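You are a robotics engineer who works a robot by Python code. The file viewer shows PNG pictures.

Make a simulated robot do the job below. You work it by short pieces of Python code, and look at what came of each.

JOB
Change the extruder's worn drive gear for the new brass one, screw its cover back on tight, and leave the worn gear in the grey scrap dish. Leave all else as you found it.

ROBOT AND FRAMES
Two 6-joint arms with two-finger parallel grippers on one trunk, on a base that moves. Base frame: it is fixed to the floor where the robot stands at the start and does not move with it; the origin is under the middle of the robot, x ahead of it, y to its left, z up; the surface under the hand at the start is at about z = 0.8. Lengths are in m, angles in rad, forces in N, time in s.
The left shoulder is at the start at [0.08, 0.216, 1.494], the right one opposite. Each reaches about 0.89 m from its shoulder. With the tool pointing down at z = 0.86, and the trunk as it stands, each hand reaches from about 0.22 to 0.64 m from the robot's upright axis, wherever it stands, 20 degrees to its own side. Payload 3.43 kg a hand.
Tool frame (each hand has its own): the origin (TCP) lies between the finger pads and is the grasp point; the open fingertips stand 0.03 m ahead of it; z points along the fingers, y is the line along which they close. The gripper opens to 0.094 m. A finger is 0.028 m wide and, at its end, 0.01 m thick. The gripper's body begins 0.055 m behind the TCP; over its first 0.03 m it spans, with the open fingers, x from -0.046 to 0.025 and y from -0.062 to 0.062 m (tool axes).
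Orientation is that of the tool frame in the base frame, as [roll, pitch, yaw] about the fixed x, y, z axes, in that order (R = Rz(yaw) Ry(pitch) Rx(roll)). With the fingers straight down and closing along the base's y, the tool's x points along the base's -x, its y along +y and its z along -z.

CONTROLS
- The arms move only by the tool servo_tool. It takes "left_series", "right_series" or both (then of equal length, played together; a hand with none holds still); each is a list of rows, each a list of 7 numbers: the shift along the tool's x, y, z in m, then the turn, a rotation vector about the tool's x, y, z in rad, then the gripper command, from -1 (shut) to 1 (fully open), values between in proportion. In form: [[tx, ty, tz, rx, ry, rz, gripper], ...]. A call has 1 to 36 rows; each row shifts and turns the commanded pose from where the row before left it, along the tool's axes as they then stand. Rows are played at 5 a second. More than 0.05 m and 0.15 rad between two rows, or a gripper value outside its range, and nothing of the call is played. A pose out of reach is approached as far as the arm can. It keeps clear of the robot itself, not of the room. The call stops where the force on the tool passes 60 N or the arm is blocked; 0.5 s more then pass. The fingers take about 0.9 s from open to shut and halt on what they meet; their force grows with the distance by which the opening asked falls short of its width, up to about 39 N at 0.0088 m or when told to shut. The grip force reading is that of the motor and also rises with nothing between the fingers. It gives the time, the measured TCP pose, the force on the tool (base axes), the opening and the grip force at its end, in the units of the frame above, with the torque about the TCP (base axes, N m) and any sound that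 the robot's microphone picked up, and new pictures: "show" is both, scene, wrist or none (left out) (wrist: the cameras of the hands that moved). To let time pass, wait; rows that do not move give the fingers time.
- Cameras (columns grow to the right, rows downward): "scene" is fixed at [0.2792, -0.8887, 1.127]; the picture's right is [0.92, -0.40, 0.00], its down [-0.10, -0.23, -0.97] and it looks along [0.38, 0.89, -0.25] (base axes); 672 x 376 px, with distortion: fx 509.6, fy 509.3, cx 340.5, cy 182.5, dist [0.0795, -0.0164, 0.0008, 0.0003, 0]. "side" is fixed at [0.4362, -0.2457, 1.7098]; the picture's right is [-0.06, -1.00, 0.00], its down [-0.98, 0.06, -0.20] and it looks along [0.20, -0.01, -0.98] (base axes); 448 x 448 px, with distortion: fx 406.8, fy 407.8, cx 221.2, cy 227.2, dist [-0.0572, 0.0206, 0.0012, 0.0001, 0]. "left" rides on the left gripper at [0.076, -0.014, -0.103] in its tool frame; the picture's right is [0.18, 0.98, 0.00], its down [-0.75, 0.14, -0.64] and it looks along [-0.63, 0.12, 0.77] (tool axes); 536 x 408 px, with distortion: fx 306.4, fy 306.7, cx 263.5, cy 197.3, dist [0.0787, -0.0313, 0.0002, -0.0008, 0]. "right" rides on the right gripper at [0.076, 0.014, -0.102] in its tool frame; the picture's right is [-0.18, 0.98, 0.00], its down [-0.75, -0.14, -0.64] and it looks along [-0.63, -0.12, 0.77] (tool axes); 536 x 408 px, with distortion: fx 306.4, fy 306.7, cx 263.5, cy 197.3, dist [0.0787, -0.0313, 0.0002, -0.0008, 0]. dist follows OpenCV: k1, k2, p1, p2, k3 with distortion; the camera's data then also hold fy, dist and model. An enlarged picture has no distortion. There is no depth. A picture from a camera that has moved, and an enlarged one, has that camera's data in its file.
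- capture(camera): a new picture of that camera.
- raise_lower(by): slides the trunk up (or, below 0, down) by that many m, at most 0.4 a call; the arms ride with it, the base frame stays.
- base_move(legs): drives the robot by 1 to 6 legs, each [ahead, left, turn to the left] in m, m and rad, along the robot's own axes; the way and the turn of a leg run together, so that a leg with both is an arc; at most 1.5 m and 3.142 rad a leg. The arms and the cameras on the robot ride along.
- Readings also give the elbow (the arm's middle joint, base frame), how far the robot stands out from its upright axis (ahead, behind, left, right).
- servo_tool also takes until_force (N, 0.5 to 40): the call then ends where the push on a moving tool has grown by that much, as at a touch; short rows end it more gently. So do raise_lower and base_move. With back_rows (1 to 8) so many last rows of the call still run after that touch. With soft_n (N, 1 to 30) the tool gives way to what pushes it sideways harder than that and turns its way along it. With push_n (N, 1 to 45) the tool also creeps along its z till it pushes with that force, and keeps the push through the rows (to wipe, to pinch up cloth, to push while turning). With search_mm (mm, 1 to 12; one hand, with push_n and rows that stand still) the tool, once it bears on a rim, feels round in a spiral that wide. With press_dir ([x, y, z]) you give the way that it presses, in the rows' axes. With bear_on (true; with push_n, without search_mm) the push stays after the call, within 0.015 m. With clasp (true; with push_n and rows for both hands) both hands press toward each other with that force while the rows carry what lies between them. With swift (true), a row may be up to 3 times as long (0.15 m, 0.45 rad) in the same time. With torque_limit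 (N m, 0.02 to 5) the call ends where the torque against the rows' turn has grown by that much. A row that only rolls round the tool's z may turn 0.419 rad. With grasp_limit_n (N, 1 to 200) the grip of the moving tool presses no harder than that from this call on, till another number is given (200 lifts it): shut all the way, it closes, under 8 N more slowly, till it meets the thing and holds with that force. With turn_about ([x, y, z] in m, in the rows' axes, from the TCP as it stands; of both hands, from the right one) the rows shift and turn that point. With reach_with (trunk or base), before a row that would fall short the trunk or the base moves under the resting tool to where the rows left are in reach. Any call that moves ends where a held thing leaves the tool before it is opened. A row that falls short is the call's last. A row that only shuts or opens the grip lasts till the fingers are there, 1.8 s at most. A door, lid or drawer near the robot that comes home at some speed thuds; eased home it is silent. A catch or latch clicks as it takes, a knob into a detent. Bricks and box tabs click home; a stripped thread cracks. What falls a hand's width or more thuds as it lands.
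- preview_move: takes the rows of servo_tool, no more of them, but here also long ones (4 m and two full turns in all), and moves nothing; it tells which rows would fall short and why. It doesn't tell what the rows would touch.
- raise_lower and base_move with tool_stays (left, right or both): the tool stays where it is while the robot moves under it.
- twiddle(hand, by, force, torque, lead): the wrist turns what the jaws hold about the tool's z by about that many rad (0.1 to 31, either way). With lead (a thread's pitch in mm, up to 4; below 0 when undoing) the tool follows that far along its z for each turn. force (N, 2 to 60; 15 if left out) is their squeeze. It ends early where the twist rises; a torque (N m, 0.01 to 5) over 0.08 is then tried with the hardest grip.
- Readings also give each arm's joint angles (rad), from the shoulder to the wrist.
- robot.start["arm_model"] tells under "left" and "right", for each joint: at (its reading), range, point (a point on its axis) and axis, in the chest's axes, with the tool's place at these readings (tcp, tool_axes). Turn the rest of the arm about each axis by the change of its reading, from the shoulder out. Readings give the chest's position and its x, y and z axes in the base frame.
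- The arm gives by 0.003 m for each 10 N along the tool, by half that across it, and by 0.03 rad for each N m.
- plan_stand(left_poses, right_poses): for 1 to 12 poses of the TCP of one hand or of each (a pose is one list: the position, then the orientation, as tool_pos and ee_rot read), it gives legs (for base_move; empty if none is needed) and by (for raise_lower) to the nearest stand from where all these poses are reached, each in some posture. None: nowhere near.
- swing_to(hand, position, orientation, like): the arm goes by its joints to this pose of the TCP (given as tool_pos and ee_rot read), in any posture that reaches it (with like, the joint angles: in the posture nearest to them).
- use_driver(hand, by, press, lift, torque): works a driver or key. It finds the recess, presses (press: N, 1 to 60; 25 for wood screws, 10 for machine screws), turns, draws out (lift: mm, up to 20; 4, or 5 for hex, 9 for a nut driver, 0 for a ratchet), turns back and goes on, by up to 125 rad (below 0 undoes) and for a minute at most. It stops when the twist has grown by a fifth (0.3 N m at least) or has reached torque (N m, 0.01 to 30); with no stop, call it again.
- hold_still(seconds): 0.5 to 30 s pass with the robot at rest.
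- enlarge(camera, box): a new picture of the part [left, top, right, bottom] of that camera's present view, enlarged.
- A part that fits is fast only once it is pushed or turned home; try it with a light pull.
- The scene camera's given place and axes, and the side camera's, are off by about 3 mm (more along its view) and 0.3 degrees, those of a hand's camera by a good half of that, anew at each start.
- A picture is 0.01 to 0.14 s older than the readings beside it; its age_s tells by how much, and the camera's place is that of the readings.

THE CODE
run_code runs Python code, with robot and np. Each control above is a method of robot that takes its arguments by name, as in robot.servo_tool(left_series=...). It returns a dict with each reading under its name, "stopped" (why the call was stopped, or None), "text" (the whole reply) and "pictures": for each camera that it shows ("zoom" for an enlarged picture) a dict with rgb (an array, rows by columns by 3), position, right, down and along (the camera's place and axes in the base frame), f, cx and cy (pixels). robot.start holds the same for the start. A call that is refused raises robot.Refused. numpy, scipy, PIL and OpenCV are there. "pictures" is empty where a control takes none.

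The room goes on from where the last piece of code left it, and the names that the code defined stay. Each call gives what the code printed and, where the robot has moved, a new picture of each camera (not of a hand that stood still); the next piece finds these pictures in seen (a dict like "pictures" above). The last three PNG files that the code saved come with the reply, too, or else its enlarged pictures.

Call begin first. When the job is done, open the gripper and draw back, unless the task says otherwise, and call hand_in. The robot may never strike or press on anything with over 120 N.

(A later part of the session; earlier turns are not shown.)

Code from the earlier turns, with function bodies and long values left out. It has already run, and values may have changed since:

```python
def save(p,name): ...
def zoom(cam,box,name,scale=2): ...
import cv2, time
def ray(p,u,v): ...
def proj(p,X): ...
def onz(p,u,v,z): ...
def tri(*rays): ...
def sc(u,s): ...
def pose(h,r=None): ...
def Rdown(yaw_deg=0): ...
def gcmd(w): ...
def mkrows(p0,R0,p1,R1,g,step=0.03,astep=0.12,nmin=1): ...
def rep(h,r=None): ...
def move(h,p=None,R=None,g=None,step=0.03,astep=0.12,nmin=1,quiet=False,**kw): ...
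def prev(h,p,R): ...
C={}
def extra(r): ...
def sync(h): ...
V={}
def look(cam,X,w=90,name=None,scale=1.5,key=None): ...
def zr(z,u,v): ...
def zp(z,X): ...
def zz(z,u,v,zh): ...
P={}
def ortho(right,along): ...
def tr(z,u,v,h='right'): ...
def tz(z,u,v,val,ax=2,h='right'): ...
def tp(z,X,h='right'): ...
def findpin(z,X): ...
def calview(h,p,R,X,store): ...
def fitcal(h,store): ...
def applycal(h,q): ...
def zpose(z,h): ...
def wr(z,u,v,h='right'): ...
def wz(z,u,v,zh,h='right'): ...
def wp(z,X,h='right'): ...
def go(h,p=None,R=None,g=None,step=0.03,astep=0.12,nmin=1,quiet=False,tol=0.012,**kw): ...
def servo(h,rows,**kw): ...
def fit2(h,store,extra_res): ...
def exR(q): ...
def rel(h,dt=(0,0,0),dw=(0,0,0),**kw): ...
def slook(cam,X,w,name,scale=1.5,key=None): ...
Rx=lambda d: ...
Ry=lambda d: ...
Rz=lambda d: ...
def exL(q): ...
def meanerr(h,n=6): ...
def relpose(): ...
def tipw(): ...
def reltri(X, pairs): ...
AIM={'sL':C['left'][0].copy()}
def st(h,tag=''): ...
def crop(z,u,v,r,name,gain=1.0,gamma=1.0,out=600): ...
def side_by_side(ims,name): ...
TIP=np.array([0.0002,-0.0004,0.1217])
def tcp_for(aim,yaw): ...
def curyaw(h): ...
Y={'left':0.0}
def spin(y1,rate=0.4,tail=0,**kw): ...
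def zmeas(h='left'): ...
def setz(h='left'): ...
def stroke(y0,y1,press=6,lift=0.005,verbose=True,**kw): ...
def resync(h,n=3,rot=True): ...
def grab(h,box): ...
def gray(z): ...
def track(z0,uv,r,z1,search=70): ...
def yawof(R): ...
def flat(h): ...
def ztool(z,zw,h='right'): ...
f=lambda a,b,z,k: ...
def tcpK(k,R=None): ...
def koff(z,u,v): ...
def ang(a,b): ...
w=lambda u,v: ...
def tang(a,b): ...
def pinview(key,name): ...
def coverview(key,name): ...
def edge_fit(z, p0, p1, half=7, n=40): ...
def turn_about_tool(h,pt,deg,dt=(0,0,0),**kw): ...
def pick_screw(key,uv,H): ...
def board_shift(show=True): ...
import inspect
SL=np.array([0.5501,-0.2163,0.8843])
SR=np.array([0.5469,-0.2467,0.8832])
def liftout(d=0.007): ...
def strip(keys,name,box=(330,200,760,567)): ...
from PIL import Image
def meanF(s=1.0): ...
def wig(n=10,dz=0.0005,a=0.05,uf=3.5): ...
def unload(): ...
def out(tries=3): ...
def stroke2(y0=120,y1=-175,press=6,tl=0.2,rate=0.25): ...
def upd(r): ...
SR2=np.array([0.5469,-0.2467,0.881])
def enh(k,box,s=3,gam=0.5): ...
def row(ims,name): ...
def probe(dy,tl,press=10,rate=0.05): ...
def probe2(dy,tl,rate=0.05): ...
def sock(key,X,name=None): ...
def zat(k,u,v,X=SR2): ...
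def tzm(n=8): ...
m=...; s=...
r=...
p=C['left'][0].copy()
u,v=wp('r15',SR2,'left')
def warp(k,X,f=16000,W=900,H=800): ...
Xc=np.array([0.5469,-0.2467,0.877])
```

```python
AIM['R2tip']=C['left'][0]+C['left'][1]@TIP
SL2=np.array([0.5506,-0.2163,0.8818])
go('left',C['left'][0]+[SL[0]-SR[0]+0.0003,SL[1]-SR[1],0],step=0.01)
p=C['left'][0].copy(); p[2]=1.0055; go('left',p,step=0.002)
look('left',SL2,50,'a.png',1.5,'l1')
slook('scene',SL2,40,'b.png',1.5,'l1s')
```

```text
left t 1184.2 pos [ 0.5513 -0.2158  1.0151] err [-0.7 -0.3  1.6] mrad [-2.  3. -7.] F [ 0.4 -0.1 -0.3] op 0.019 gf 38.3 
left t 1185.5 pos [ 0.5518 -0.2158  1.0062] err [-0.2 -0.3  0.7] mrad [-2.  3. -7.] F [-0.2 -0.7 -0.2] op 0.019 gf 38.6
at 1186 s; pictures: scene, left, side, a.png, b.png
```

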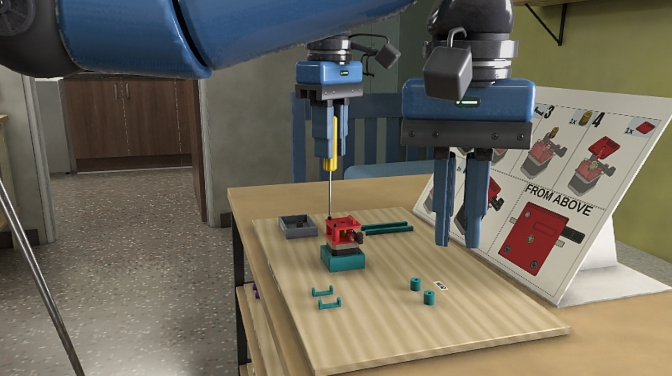

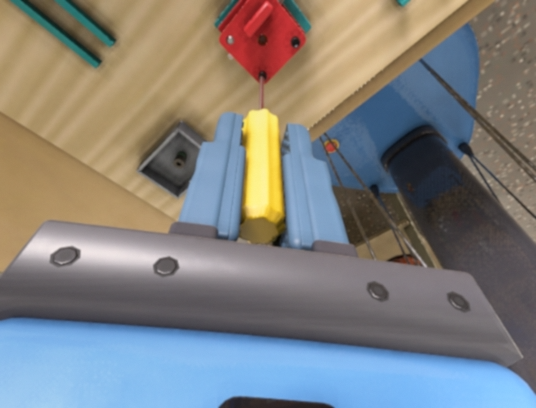

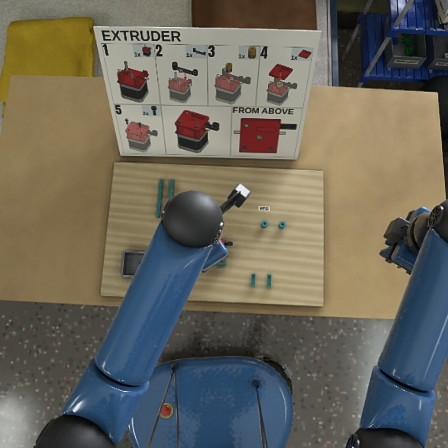

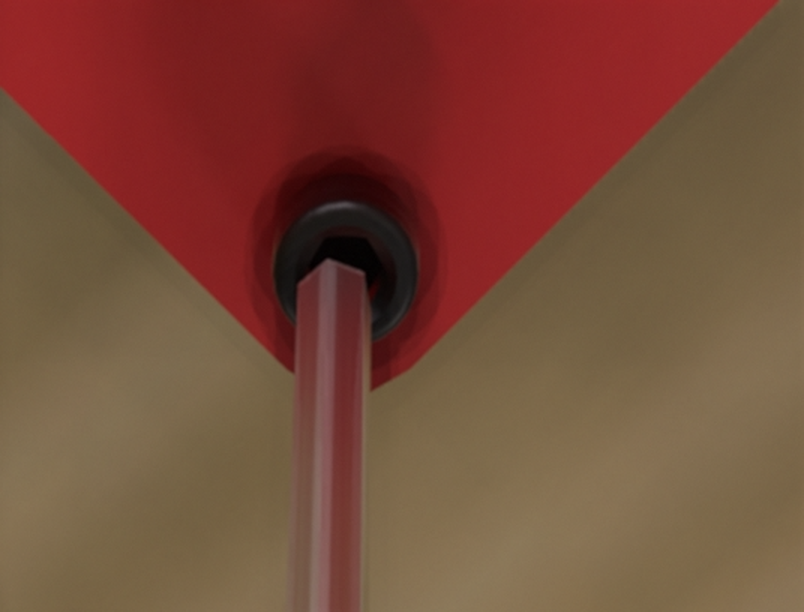

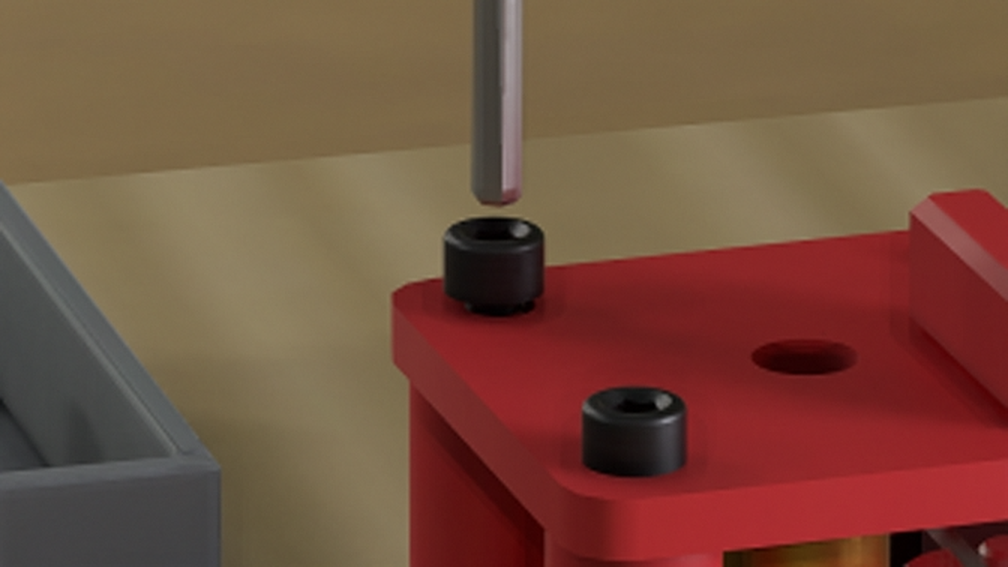

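```python
off,res=reltri(SL2,[(wr('l1',346,272,'left'),wr('l1',331,284,'left')),(zr('l1s',494,231),zr('l1s',497,200))])
print(off*1000,res)
rel('left',dw=[-0.8*off[0],-0.8*off[1],0],nmin=2)
r=servo('left',[[0,0,0.0007,0,0,0,-1]]*16,until_force=3); print('touch',zmeas(),r['left_wrist_force']); setz()
def hgt(k):
    # drop of head L relative to head R since picture l1s, in mm
    a=gray(V['l1s']); b=gray(V[k])
    def tm(box,mask=None):
        x0,y0,x1,y1=[int(round(t/1.5)) for t in box]; T=a[y0:y1,x0:x1]; s=22
        if mask is not None:
            Mk=np.ones_like(T); m0,m1=[int(round(t/1.5))-x0 for t in mask]; Mk[:,m0:m1]=0
            M=-cv2.matchTemplate(b[y0-s:y1+s,x0-s:x1+s],T,cv2.TM_SQDIFF,mask=Mk)
        else: M=-cv2.matchTemplate(b[y0-s:y1+s,x0-s:x1+s],T,cv2.TM_SQDIFF)
        _,mx,_,(i,j)=cv2.minMaxLoc(M)
        f=lambda m1,m0,p1:0.5*(m1-p1)/(m1-2*m0+p1)
        return np.array([i-s+f(*M[j,i-1:i+2]),j-s+f(*M[j-1:j+2,i])])*1.5
    L=tm((436,208,552,250),(462,526)); R=tm((572,420,696,486))
    return (L-R)/15.0
ks=[]
for i in range(4):
    r=probe(73,0.07,press=6,rate=0.08)
    k='l2_%d'%i; slook('scene',SL2,40,'tmp.jpg',1.5,k); ks.append(k); print('   drop',hgt(k))
    if r['stopped']: break
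strip(ks,'a.png',(400,170,710,500))
```

```text
[0.4807 0.3996 1.8623] [0.0001 0.0001]
left t 1186.0 pos [ 0.552  -0.2159  1.0066] err [ 0.4 -0.1  1.1] mrad [-4.  2. -7.] F [-0.4  0.5  0.3] op 0.019 gf 38.8 
touch 1.0039 [-1.0, 1.0, 0.1]
yaw 120.0 -> 47.0 z 1.0001 F [-0.1, 0.4, 3.8] T [0.07, 0.08, -0.02] op 0.019 None
   drop [0.0293 0.0935]
yaw 47.0 -> -26.0 z 1.0009 F [-2.8, 0.9, 7.2] T [-0.01, 0.23, 0.01] op 0.019 None
   drop [0.085 0.229]
yaw -26.0 -> -99.0 z 1.0005 F [-1.2, 0.9, 5.3] T [0.07, 0.16, -0.01] op 0.019 None
   drop [0.1392 0.3261]
yaw -99.0 -> -172.0 z 1.0003 F [-2.3, 1.1, 7.7] T [0.15, 0.18, -0.01] op 0.019 None
   drop [0.1817 0.4735]
at 1203 s; pictures: scene, left, side, a.png
```

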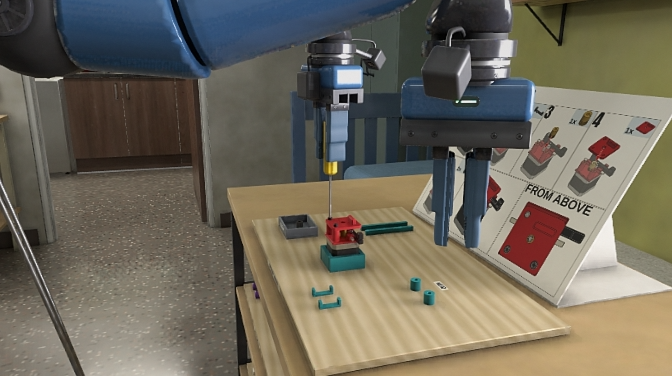

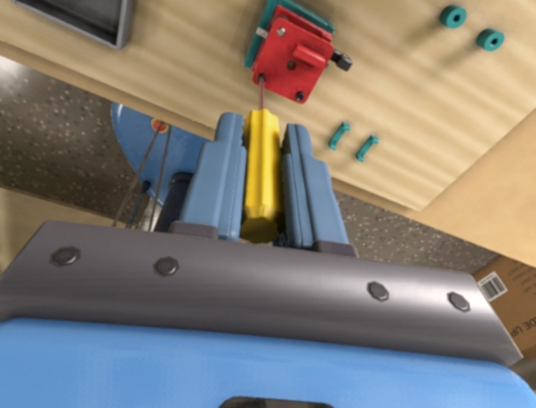

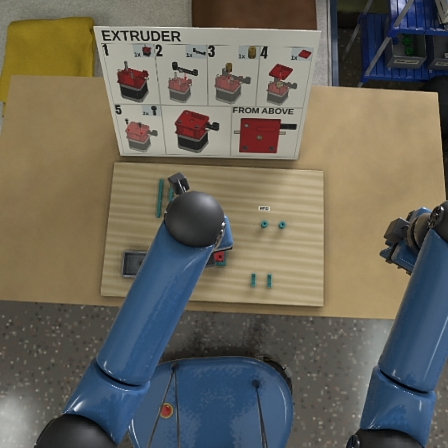

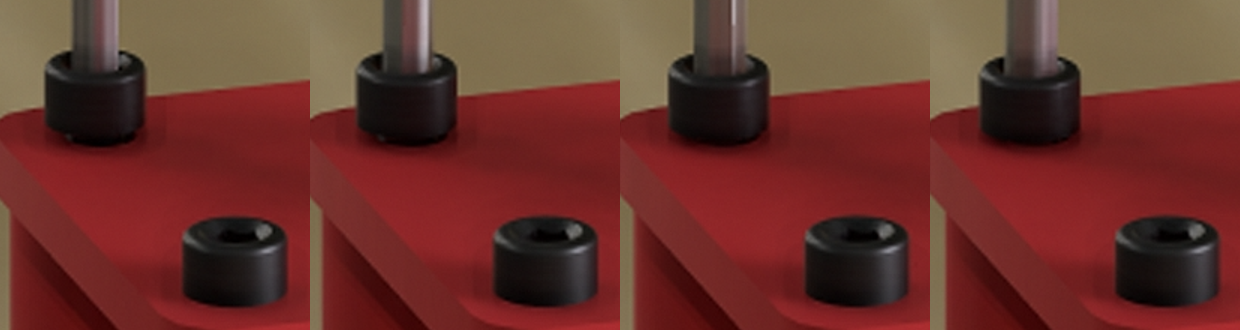

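```python
rel('left',dw=[-0.0006,0.0002,0],nmin=2,quiet=True)
unload(); print(out())
spin(120,rate=0.4)
slook('scene',SL2,40,'tmp.jpg',1.5,'l3'); print('   drop',hgt('l3'))
r=servo('left',[[0,0,0.0007,0,0,0,-1]]*16,until_force=3); print('touch',zmeas(),r['left_wrist_force']); setz()
ks=['l3']
for i in range(6):
    r=probe(49,0.07,press=6,rate=0.06)
    k='l3_%d'%i; slook('scene',SL2,40,'tmp.jpg',1.5,k); ks.append(k); print('   drop',hgt(k))
    if r['stopped']: break
strip(ks[::2],'a.png',(400,170,710,500))
```

```text
unloaded F [0.0, 0.1, 0.3] T [0.03, 0.01, -0.01] z 1.0004
1.0079 [-0.2, 0.0, -0.2] [-0.02, -0.01, 0.0] {'left': np.float64(-171.86399930914232)} 
True
   drop [0.2172 0.4531]
touch 1.0021 [0.1, 1.2, 1.3]
yaw 120.0 -> 71.0 z 1.001 F [0.5, 0.4, 5.8] T [0.02, -0.04, 0.05] op 0.019 None
   drop [0.1124 0.5853]
yaw 71.0 -> 22.0 z 1.0012 F [-1.5, 0.4, 6.1] T [0.07, 0.03, -0.03] op 0.019 None
   drop [0.1261 0.6716]
yaw 22.0 -> -27.0 z 1.001 F [-0.1, 0.8, 6.3] T [0.04, 0.08, -0.02] op 0.019 None
   drop [0.1524 0.7618]
yaw -27.0 -> -76.0 z 0.9995 F [-0.6, 0.7, 5.2] T [0.08, 0.09, 0.03] op 0.019 None
   drop [0.166  0.8549]
yaw -76.0 -> -125.0 z 1.0013 F [0.0, 0.8, 5.5] T [0.08, 0.08, 0.03] op 0.019 None
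   drop [0.1795 0.9498]
yaw -125.0 -> -174.0 z 1.0012 F [-0.4, 1.0, 4.4] T [0.09, 0.01, -0.03] op 0.019 None
   drop [0.1784 1.029 ]
at 1237 s; pictures: scene, side, a.png
```

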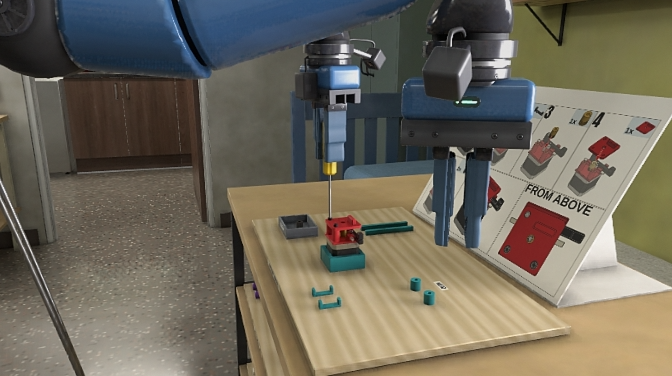

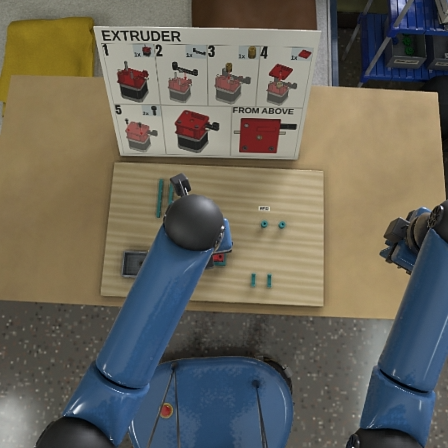

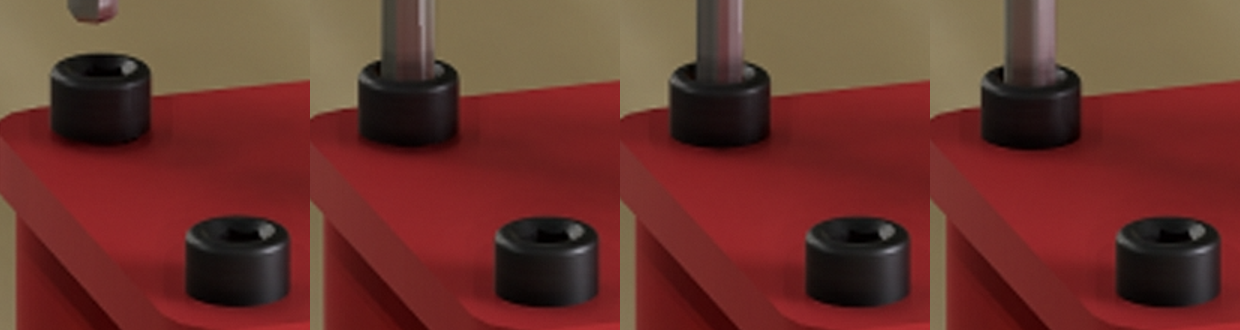

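```python
unload(); print(out())
spin(120,rate=0.4)
slook('scene',SL2,40,'tmp.jpg',1.5,'l4'); print('   drop',hgt('l4'))
r=servo('left',[[0,0,0.0007,0,0,0,-1]]*16,until_force=3); print('touch',zmeas(),r['left_wrist_force']); setz()
def tzm(n=5):
    a=[]
    for i in range(n):
        r=upd(robot.hold_still(seconds=0.5))
        a.append(list(r['left_torque'])+list(r['left_wrist_force']))
    a=np.array(a); return a.mean(0),a[:,2].std()
def fine(n,dy=10,tl=0.06,press=8,stopT=0.04):
    for i in range(n):
        y0=Y['left']; r=spin(y0-dy,rate=0.03,tail=0,push_n=press,torque_limit=tl); setz()
        m,s=tzm(); slook('scene',SL2,40,'tmp.jpg',1.5,'lf')
        print('yaw %.1f'%Y['left'],'first',r['left_torque'][2],'Tz %.3f'%m[2],'F',m[3:].round(1),'drop',hgt('lf').round(3),r['stopped'])
        if r['stopped'] or m[2]>stopT: break
fine(9)
```

```text
unloaded F [1.3, 0.9, 1.2] T [0.1, -0.05, 0.03] z 0.9998
1.0058 [-0.2, 0.4, -1.1] [0.01, -0.01, 0.05] {'left': np.float64(-174.32771782820487)} 
True
   drop [0.166  1.0238]
touch 1.0012 [-0.5, 0.7, -0.8]
yaw 110.0 first -0.01 Tz 0.004 F [-0.7  1.5  6.5] drop [-0.056  1.067] None
yaw 100.0 first -0.01 Tz 0.012 F [-0.1  0.8  6.1] drop [-0.037  1.097] None
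yaw 90.0 first -0.01 Tz 0.014 F [-0.5  1.4  8.4] drop [-0.025  1.108] None
yaw 80.0 first 0.02 Tz -0.008 F [0.1 0.1 8.3] drop [-0.006  1.116] None
yaw 70.0 first 0.02 Tz 0.008 F [-0.3  0.3  6.4] drop [0.031 1.142] None
yaw 60.0 first 0.03 Tz 0.008 F [0.2 0.2 8.7] drop [0.068 1.15 ] None
yaw 50.0 first 0.04 Tz 0.006 F [-0.2  0.2  8.1] drop [0.116 1.162] None
yaw 40.0 first -0.01 Tz -0.010 F [0.1 0.6 6.2] drop [0.151 1.157] None
yaw 30.0 first 0.02 Tz 0.012 F [-0.2  0.4  7.9] drop [0.2   1.154] None
at 1291 s; pictures: scene, left, side, 1502_zoom.png, 1509_zoom.png, 1516_zoom.png
```

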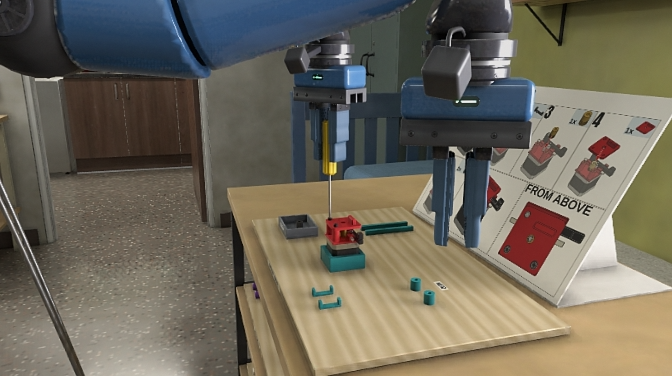

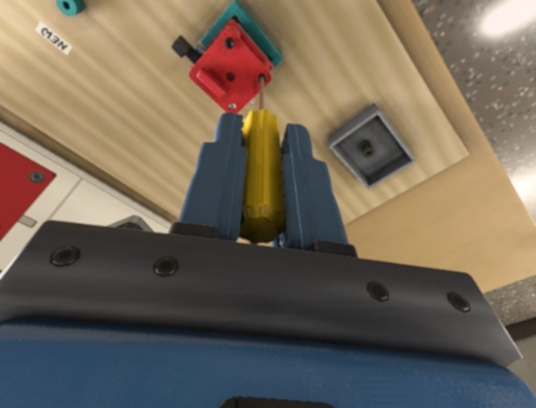

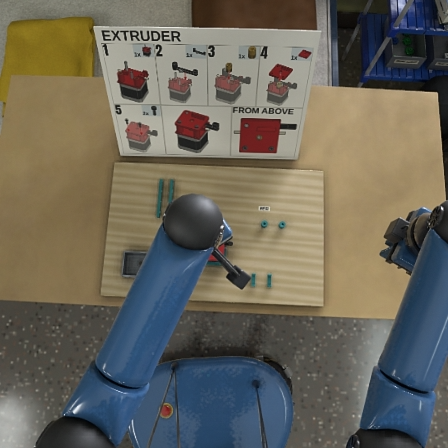

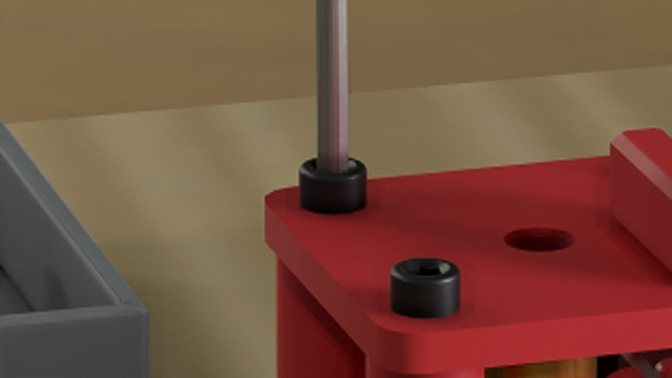

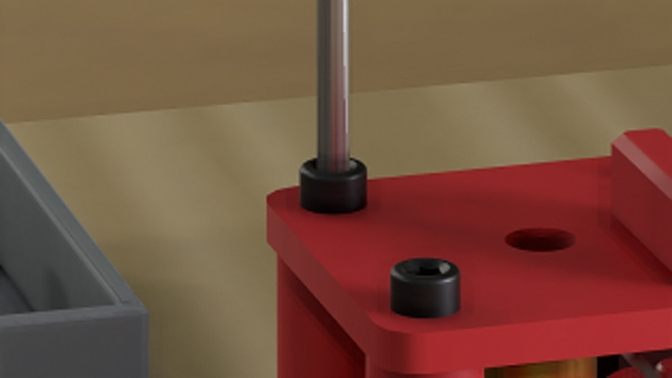

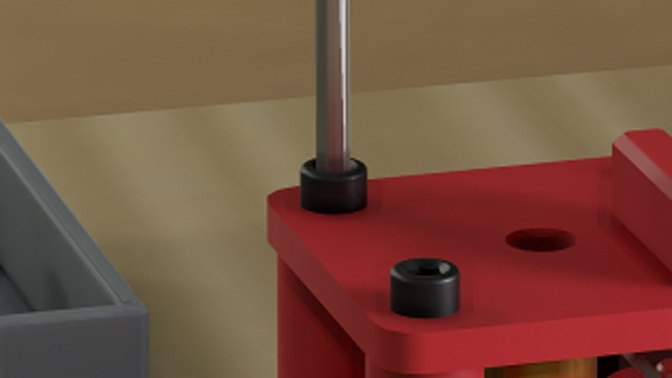

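```python
fine(6)
slook('scene',P['hole']-[0,0,0.025],120,'a.png',1.5,'lf2')
```

```text
yaw 20.0 first 0.03 Tz -0.008 F [-0.2  0.4  6.3] drop [0.268 1.165] None
yaw 10.0 first 0.01 Tz -0.012 F [-0.6  0.2  5.8] drop [0.298 1.156] None
yaw 0.0 first 0.05 Tz 0.002 F [-0.   0.3  6.3] drop [0.323 1.146] None
yaw -10.0 first 0.01 Tz 0.000 F [-0.6  0.6  8.1] drop [0.344 1.165] None
yaw -20.0 first -0.01 Tz 0.004 F [-0.7  0.3  5.8] drop [0.369 1.171] None
yaw -30.0 first 0.02 Tz -0.012 F [-0.7  0.4  6.2] drop [0.364 1.167] None
at 1321 s; pictures: scene, left, side, a.png
```

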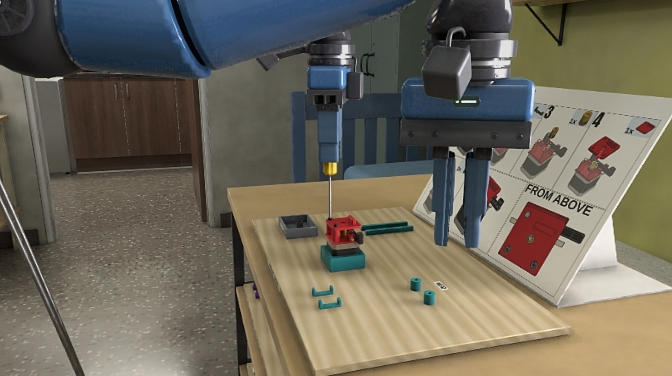

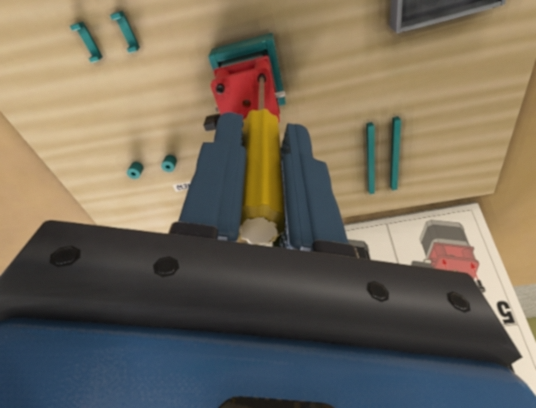

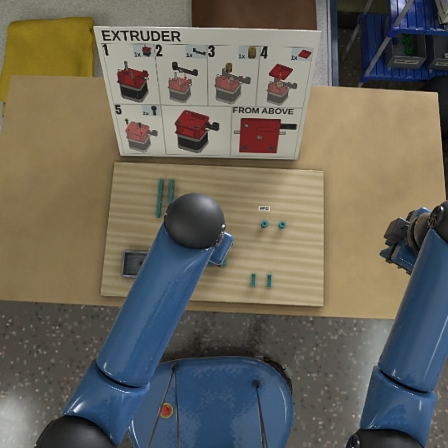

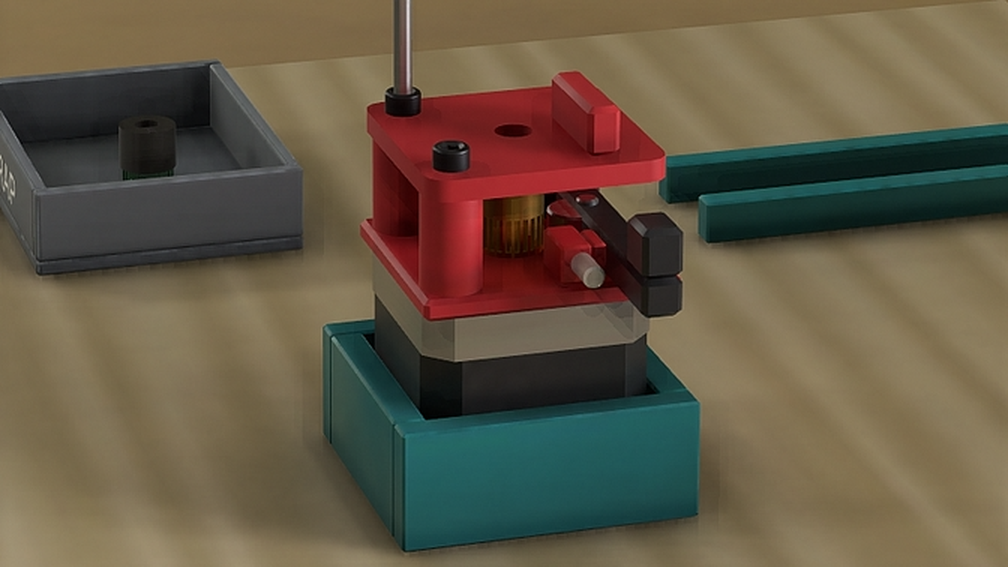

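```python
unload(); print(out())
p=C['left'][0].copy(); p[2]=1.014; go('left',p,quiet=True)
spin(120,rate=0.4)
SL3=np.array([0.5510,-0.2163,0.881])
row([sock('l5',SL3),sock('l5R',SR2+[0.0008,0,0])],'b.png')
slook('scene',SL2,40,'a.png',1.5,'l5s'); print(hgt('l5s'))
```

```text
unloaded F [0.0, 0.1, 4.1] T [-0.06, -0.11, -0.05] z 1.0002
1.0015 [-0.9, 0.8, -2.4] [0.03, 0.01, -0.01] {'left': np.float64(-27.822409613253352)} stopped in row 5 (left hand): the force on the tool changed by as much as was asked; the commanded pose now lies on the row's line, as far along as the tool got
1.0029 [0.7, -0.5, -0.5] [-0.01, 0.04, -0.03] {'left': np.float64(-27.306747597635614)} stopped in row 4 (left hand): the force on the tool changed by as much as was asked; the commanded pose now lies on the row's line, as far along as the tool got
1.0086 [0.6, -0.4, -0.6] [-0.02, 0.03, 0.01] {'left': np.float64(-27.249451818122534)} 
True
[0.3048 1.1765]
at 1335 s; pictures: scene, left, side, b.png, a.png
```

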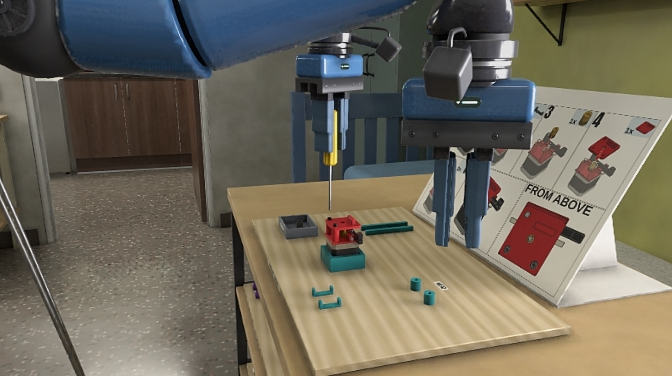

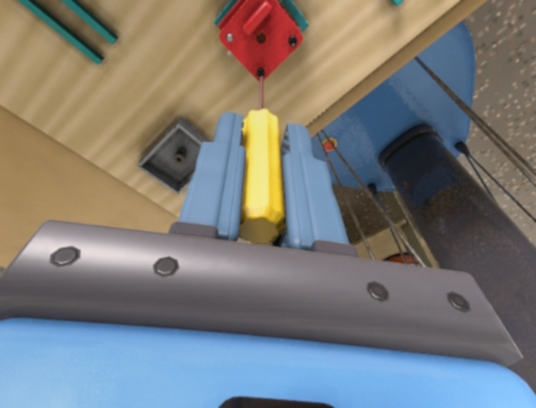

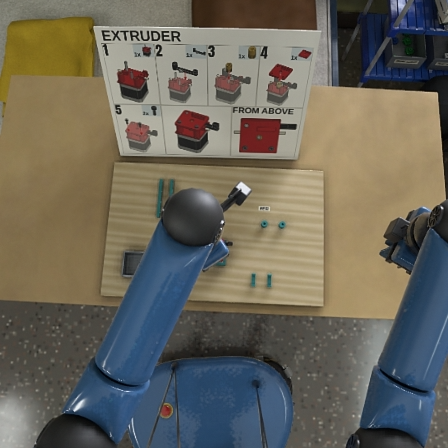

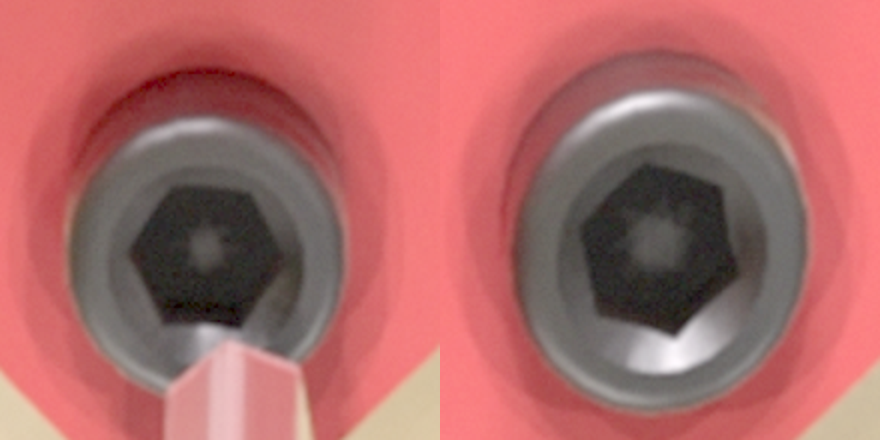

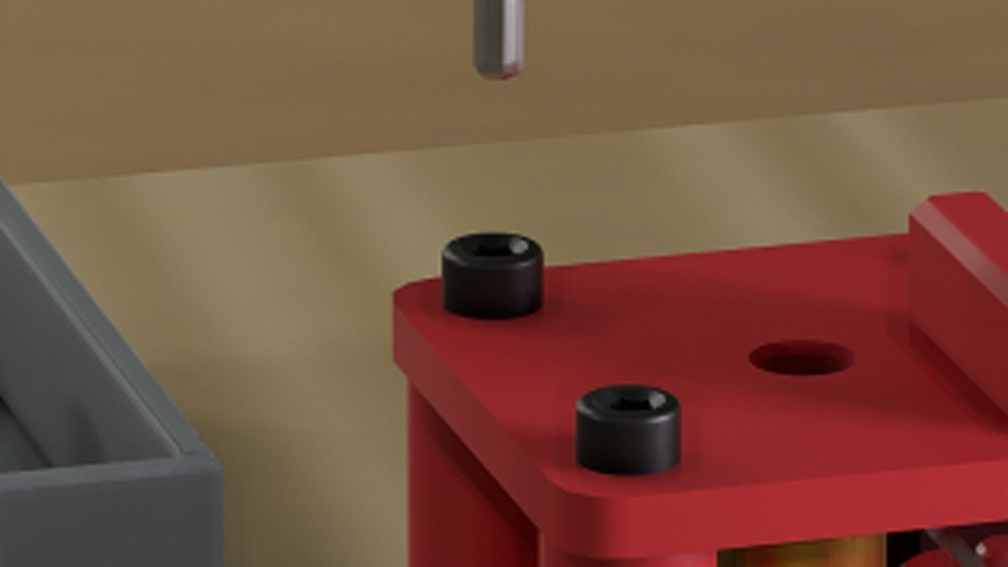

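```python
spin(110,rate=0.3)
p=C['left'][0].copy(); p[2]=1.0065; go('left',p,step=0.002)
look('left',SL3,50,'a.png',1.5,'l6')
slook('scene',SL2,40,'b.png',1.5,'l6s')
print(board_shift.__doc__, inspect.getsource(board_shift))
```

```text
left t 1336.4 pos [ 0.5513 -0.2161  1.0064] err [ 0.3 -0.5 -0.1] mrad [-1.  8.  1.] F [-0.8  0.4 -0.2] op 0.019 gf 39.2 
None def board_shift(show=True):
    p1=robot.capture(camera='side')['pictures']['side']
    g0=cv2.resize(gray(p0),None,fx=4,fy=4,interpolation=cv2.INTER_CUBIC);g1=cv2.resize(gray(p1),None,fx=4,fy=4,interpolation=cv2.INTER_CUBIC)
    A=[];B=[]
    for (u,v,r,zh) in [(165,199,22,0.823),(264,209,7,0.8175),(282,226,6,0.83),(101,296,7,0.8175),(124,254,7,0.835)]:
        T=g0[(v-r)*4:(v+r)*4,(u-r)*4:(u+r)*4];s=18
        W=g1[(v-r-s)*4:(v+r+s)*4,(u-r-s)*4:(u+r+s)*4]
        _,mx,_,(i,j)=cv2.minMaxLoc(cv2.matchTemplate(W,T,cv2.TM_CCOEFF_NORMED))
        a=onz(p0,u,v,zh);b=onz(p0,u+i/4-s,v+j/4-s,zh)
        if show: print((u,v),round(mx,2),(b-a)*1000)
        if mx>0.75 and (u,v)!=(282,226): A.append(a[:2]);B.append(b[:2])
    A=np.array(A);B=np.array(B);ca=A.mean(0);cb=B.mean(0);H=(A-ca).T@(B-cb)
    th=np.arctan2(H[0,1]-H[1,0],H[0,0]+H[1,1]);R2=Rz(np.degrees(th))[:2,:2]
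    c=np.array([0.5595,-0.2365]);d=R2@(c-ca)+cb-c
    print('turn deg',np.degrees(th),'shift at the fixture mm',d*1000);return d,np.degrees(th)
at 1336 s; pictures: scene, left, side, a.png, b.png
```

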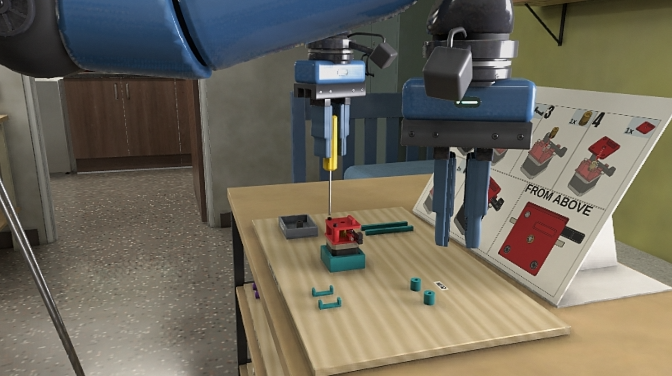

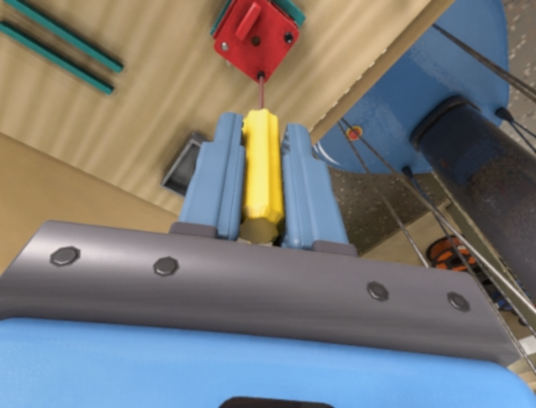

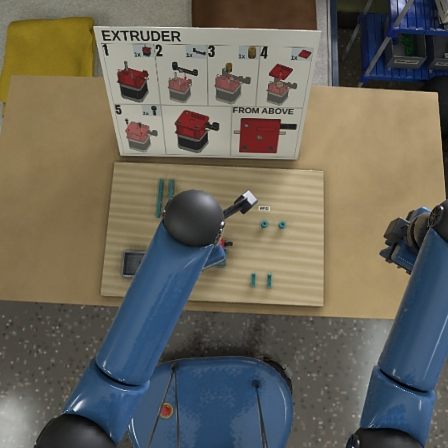

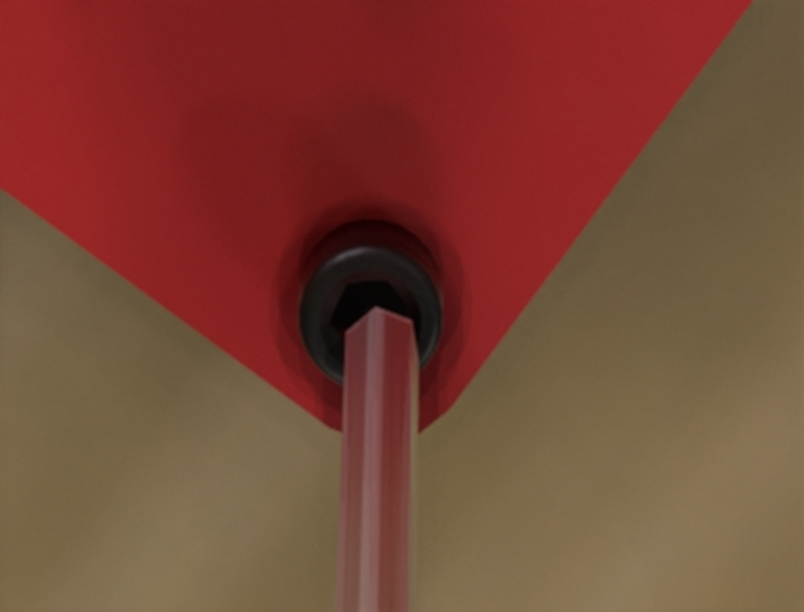

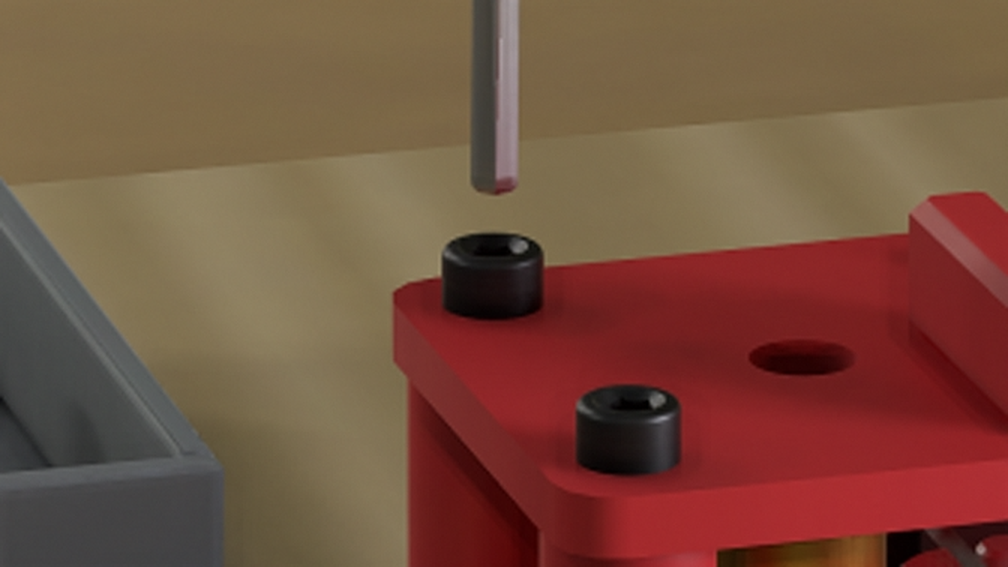

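```python
AIM['L3']=[C['left'][0].copy(),C['left'][1].copy()]
r=upd(robot.use_driver(hand='left',by=3.0,press=10,lift=5,torque=0.2))
print({k:v for k,v in r.items() if k not in ('text','pictures') and not k.startswith('right')})
st('left')
slook('scene',SL2,40,'b.png',1.5,'l7s'); print(hgt('l7s'))
look('left',SL3,50,'a.png',1.5,'l7')
```

```text
[msg] 1350.4 turned: 2.967
{'stopped': None, 't': 1350.4, 'left_tool_pos': [0.5513, -0.2162, 1.0005], 'left_ee_rot': [3.135, 0.001, 1.855], 'left_wrist_force': [0.8, -0.9, -1.7], 'left_torque': [-0.1, -0.06, 0.0], 'left_opening': 0.019, 'left_gripper_force': 38.5, 'left_joint angles': [-0.529, 0.412, 0.0, 1.367, -0.005, -1.773, -0.757], 'left_elbow': [0.276, -0.0562, 1.1763], 'trunk travel left (down, up)': [-0.825, 0.015], 'robot x, y, heading': [0.039, -0.1826, -0.002], 'stands out': [0.564, 0.375, 0.329, 0.461], 'chest position': [0.0404, -0.1794, 1.4928], 'chest axes': [[1.0, -0.0018, -0.0005], [0.0018, 1.0, 0.0001], [0.0005, -0.0001, 1.0]], 'turned': 2.967}
 t 1350.4 p [ 0.5513 -0.2162  1.0005] yaw -73.7 lean [7. 1.] F [ 0.8 -0.9 -1.7] T [-0.1  -0.06  0.  ] j7 -0.757 op 0.019 gf 38.5 | turned: 2.967
[0.3242 1.1897]
at 1350 s; pictures: scene, left, side, b.png, a.png
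```

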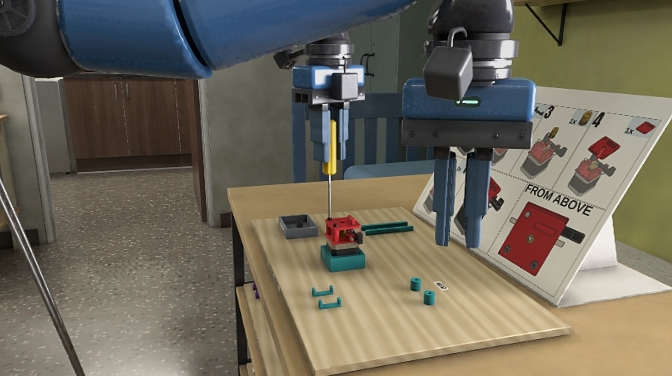

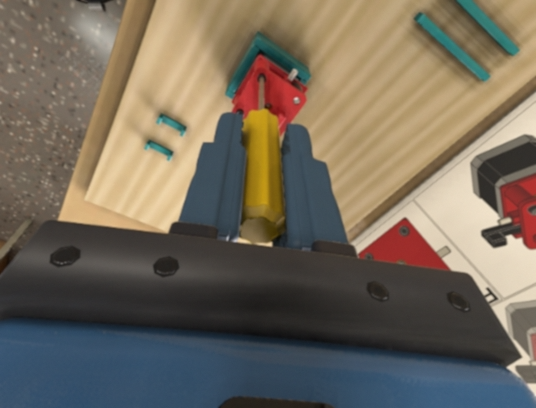

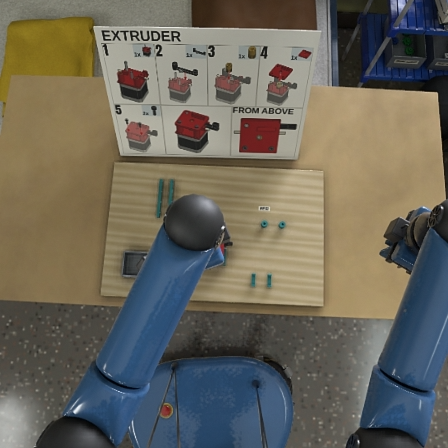

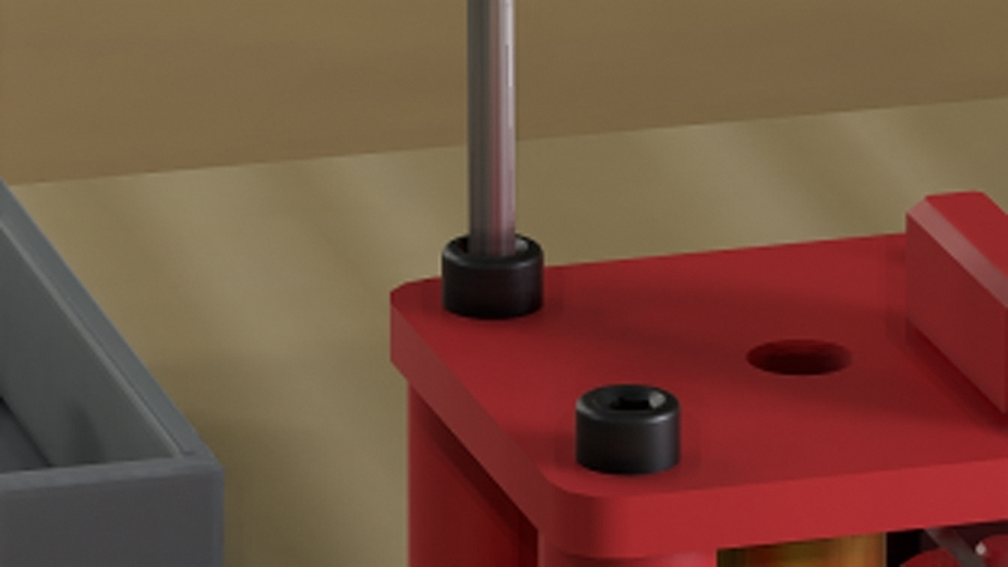

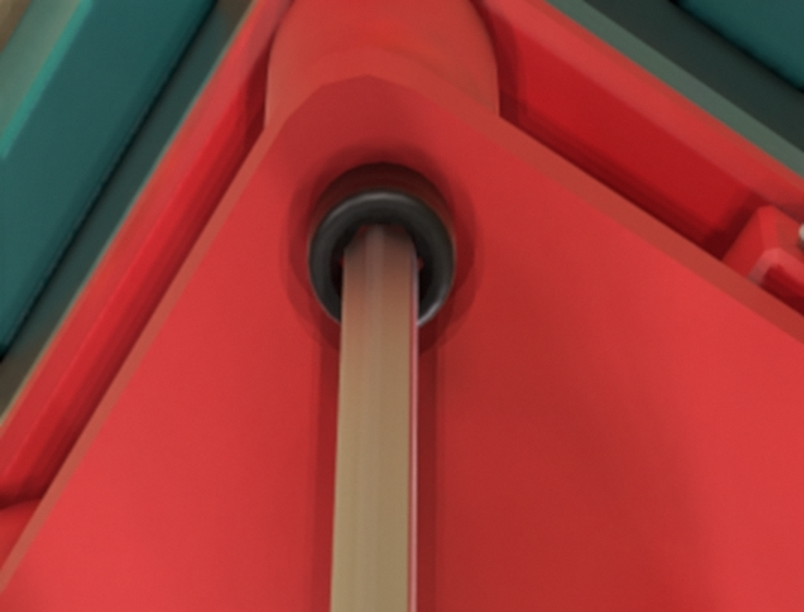

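```python
pm,Rm=pose('left'); Y['left']=yawof(Rm); 
tipc=AIM['L3'][0]+AIM['L3'][1]@TIP
C['left']=[tipc-Rdown(Y['left'])@TIP,Rdown(Y['left'])]; setz(); print(Y,C['left'][0],pm)
def fine(n,dy=10,tl=0.06,press=8,stopT=0.04,ns=2,rate=0.04):
    for i in range(n):
        y0=Y['left']; r=spin(y0-dy,rate=rate,tail=0,push_n=press,torque_limit=tl); setz()
        m,s=tzm(ns); slook('scene',SL2,40,'tmp.jpg',1.5,'lf')
        print('yaw %.1f'%Y['left'],'first',r['left_torque'][2],'Tz %.3f'%m[2],'F',m[3:].round(1),'drop',hgt('lf').round(3),r['stopped'])
        if r['stopped'] or abs(m[2])>stopT: break
fine(10,dy=-15,tl=0.06,stopT=0.06)
row([Image.fromarray(np.array(V['lf']['rgb']).astype('uint8'))],'a.png')
```

```text
{'left': np.float64(-73.71632900323229)} [ 0.5519 -0.2157  0.9998] [ 0.5513 -0.2162  1.0005]
yaw -58.7 first 0.01 Tz 0.005 F [-0.2  0.7  8.2] drop [0.262 1.184] None
yaw -43.7 first 0.0 Tz -0.030 F [0.6 0.4 6.8] drop [0.197 1.181] None
yaw -28.7 first 0.01 Tz -0.010 F [-0.7  0.9  8.2] drop [0.182 1.187] None
yaw -13.7 first -0.02 Tz -0.010 F [0.4 0.3 8.7] drop [0.112 1.181] None
yaw 1.3 first -0.05 Tz 0.015 F [0.5 0.3 6.4] drop [0.064 1.176] None
yaw 16.3 first -0.05 Tz -0.010 F [-0.1  0.9  6.6] drop [-0.006  1.163] None
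yaw 31.3 first -0.04 Tz 0.010 F [-0.5 -0.1  5.2] drop [-0.036  1.15 ] None
yaw 46.3 first 0.02 Tz 0.000 F [ 0. -0.  8.] drop [-0.058  1.158] None
yaw 61.3 first -0.03 Tz -0.005 F [0.4 0.2 6.2] drop [-0.096  1.14 ] None
yaw 76.3 first -0.03 Tz -0.020 F [1.1 0.  8.6] drop [-0.122  1.135] None
at 1385 s; pictures: scene, left, side, a.png
```

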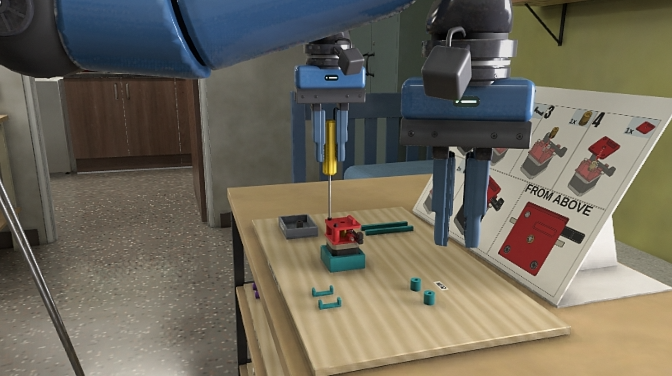

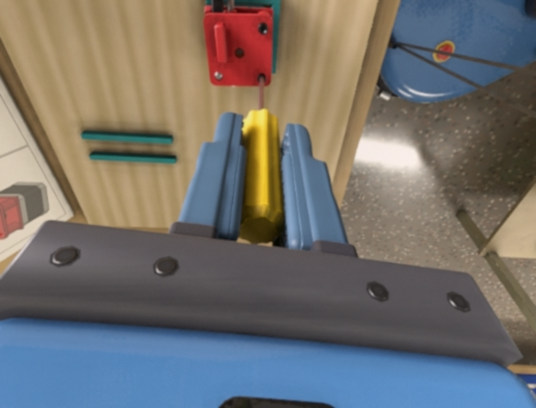

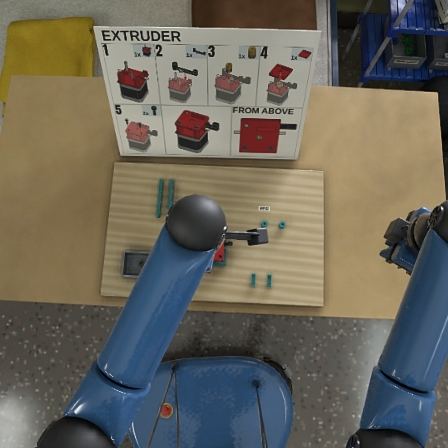

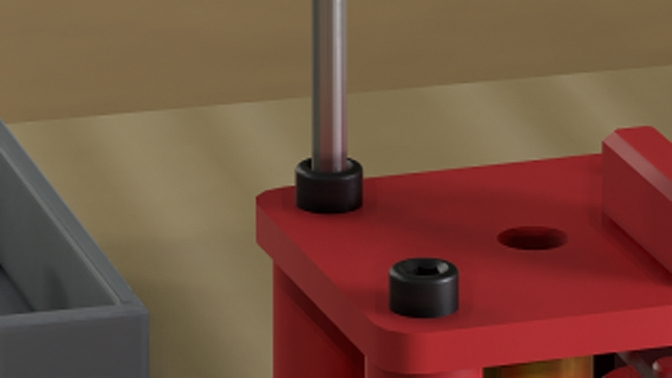

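```python
fine(2,dy=-21,tl=0.08,stopT=0.08,ns=1)
unload(); print(out())
spin(-100,rate=0.4)
r=servo('left',[[0,0,0.0007,0,0,0,-1]]*16,until_force=3); print('touch',zmeas(),r['left_wrist_force']); setz()
fine(9,dy=-24,tl=0.08,stopT=0.08,ns=1,rate=0.06)
row([Image.fromarray(np.array(V['lf']['rgb']).astype('uint8'))],'a.png')
```

```text
yaw 97.3 first 0.01 Tz 0.010 F [0.5 0.9 6.5] drop [-0.151  1.1  ] None
yaw 118.3 first -0.01 Tz 0.040 F [0.6 0.1 8.1] drop [-0.178  1.08 ] None
  unloaded F [1.2, 0.0, 2.6] T [0.02, -0.14, -0.05] z 1.0006
1.0057 [-0.4, 0.0, -0.6] [0.0, 0.01, -0.02] {'left': np.float64(118.06326234635802)} 
True
touch 1.0014 [-0.2, -0.6, 1.0]
yaw -76.0 first 0.0 Tz -0.010 F [-0.1  0.7  6.2] drop [-0.175  1.036] None
yaw -52.0 first 0.02 Tz 0.020 F [-1.   1.5  6.6] drop [-0.196  1.006] None
yaw -28.0 first 0.01 Tz 0.000 F [0.  0.8 6.5] drop [-0.202  0.969] None
yaw -4.0 first 0.0 Tz -0.010 F [ 0.8 -0.9  6.3] drop [-0.21   0.921] None
yaw 20.0 first -0.03 Tz -0.030 F [0.2 0.7 8. ] drop [-0.223  0.881] None
yaw 44.0 first 0.02 Tz -0.030 F [0.6 1.1 9.1] drop [-0.23   0.835] None
yaw 68.0 first 0.01 Tz 0.020 F [-0.1  0.   6.8] drop [-0.262  0.781] None
yaw 92.0 first 0.05 Tz 0.000 F [-0.2  1.1  9.5] drop [-0.263  0.747] None
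yaw 116.0 first -0.01 Tz -0.020 F [0.1 0.6 8.7] drop [-0.258  0.696] None
at 1425 s; pictures: scene, left, side, a.png
```

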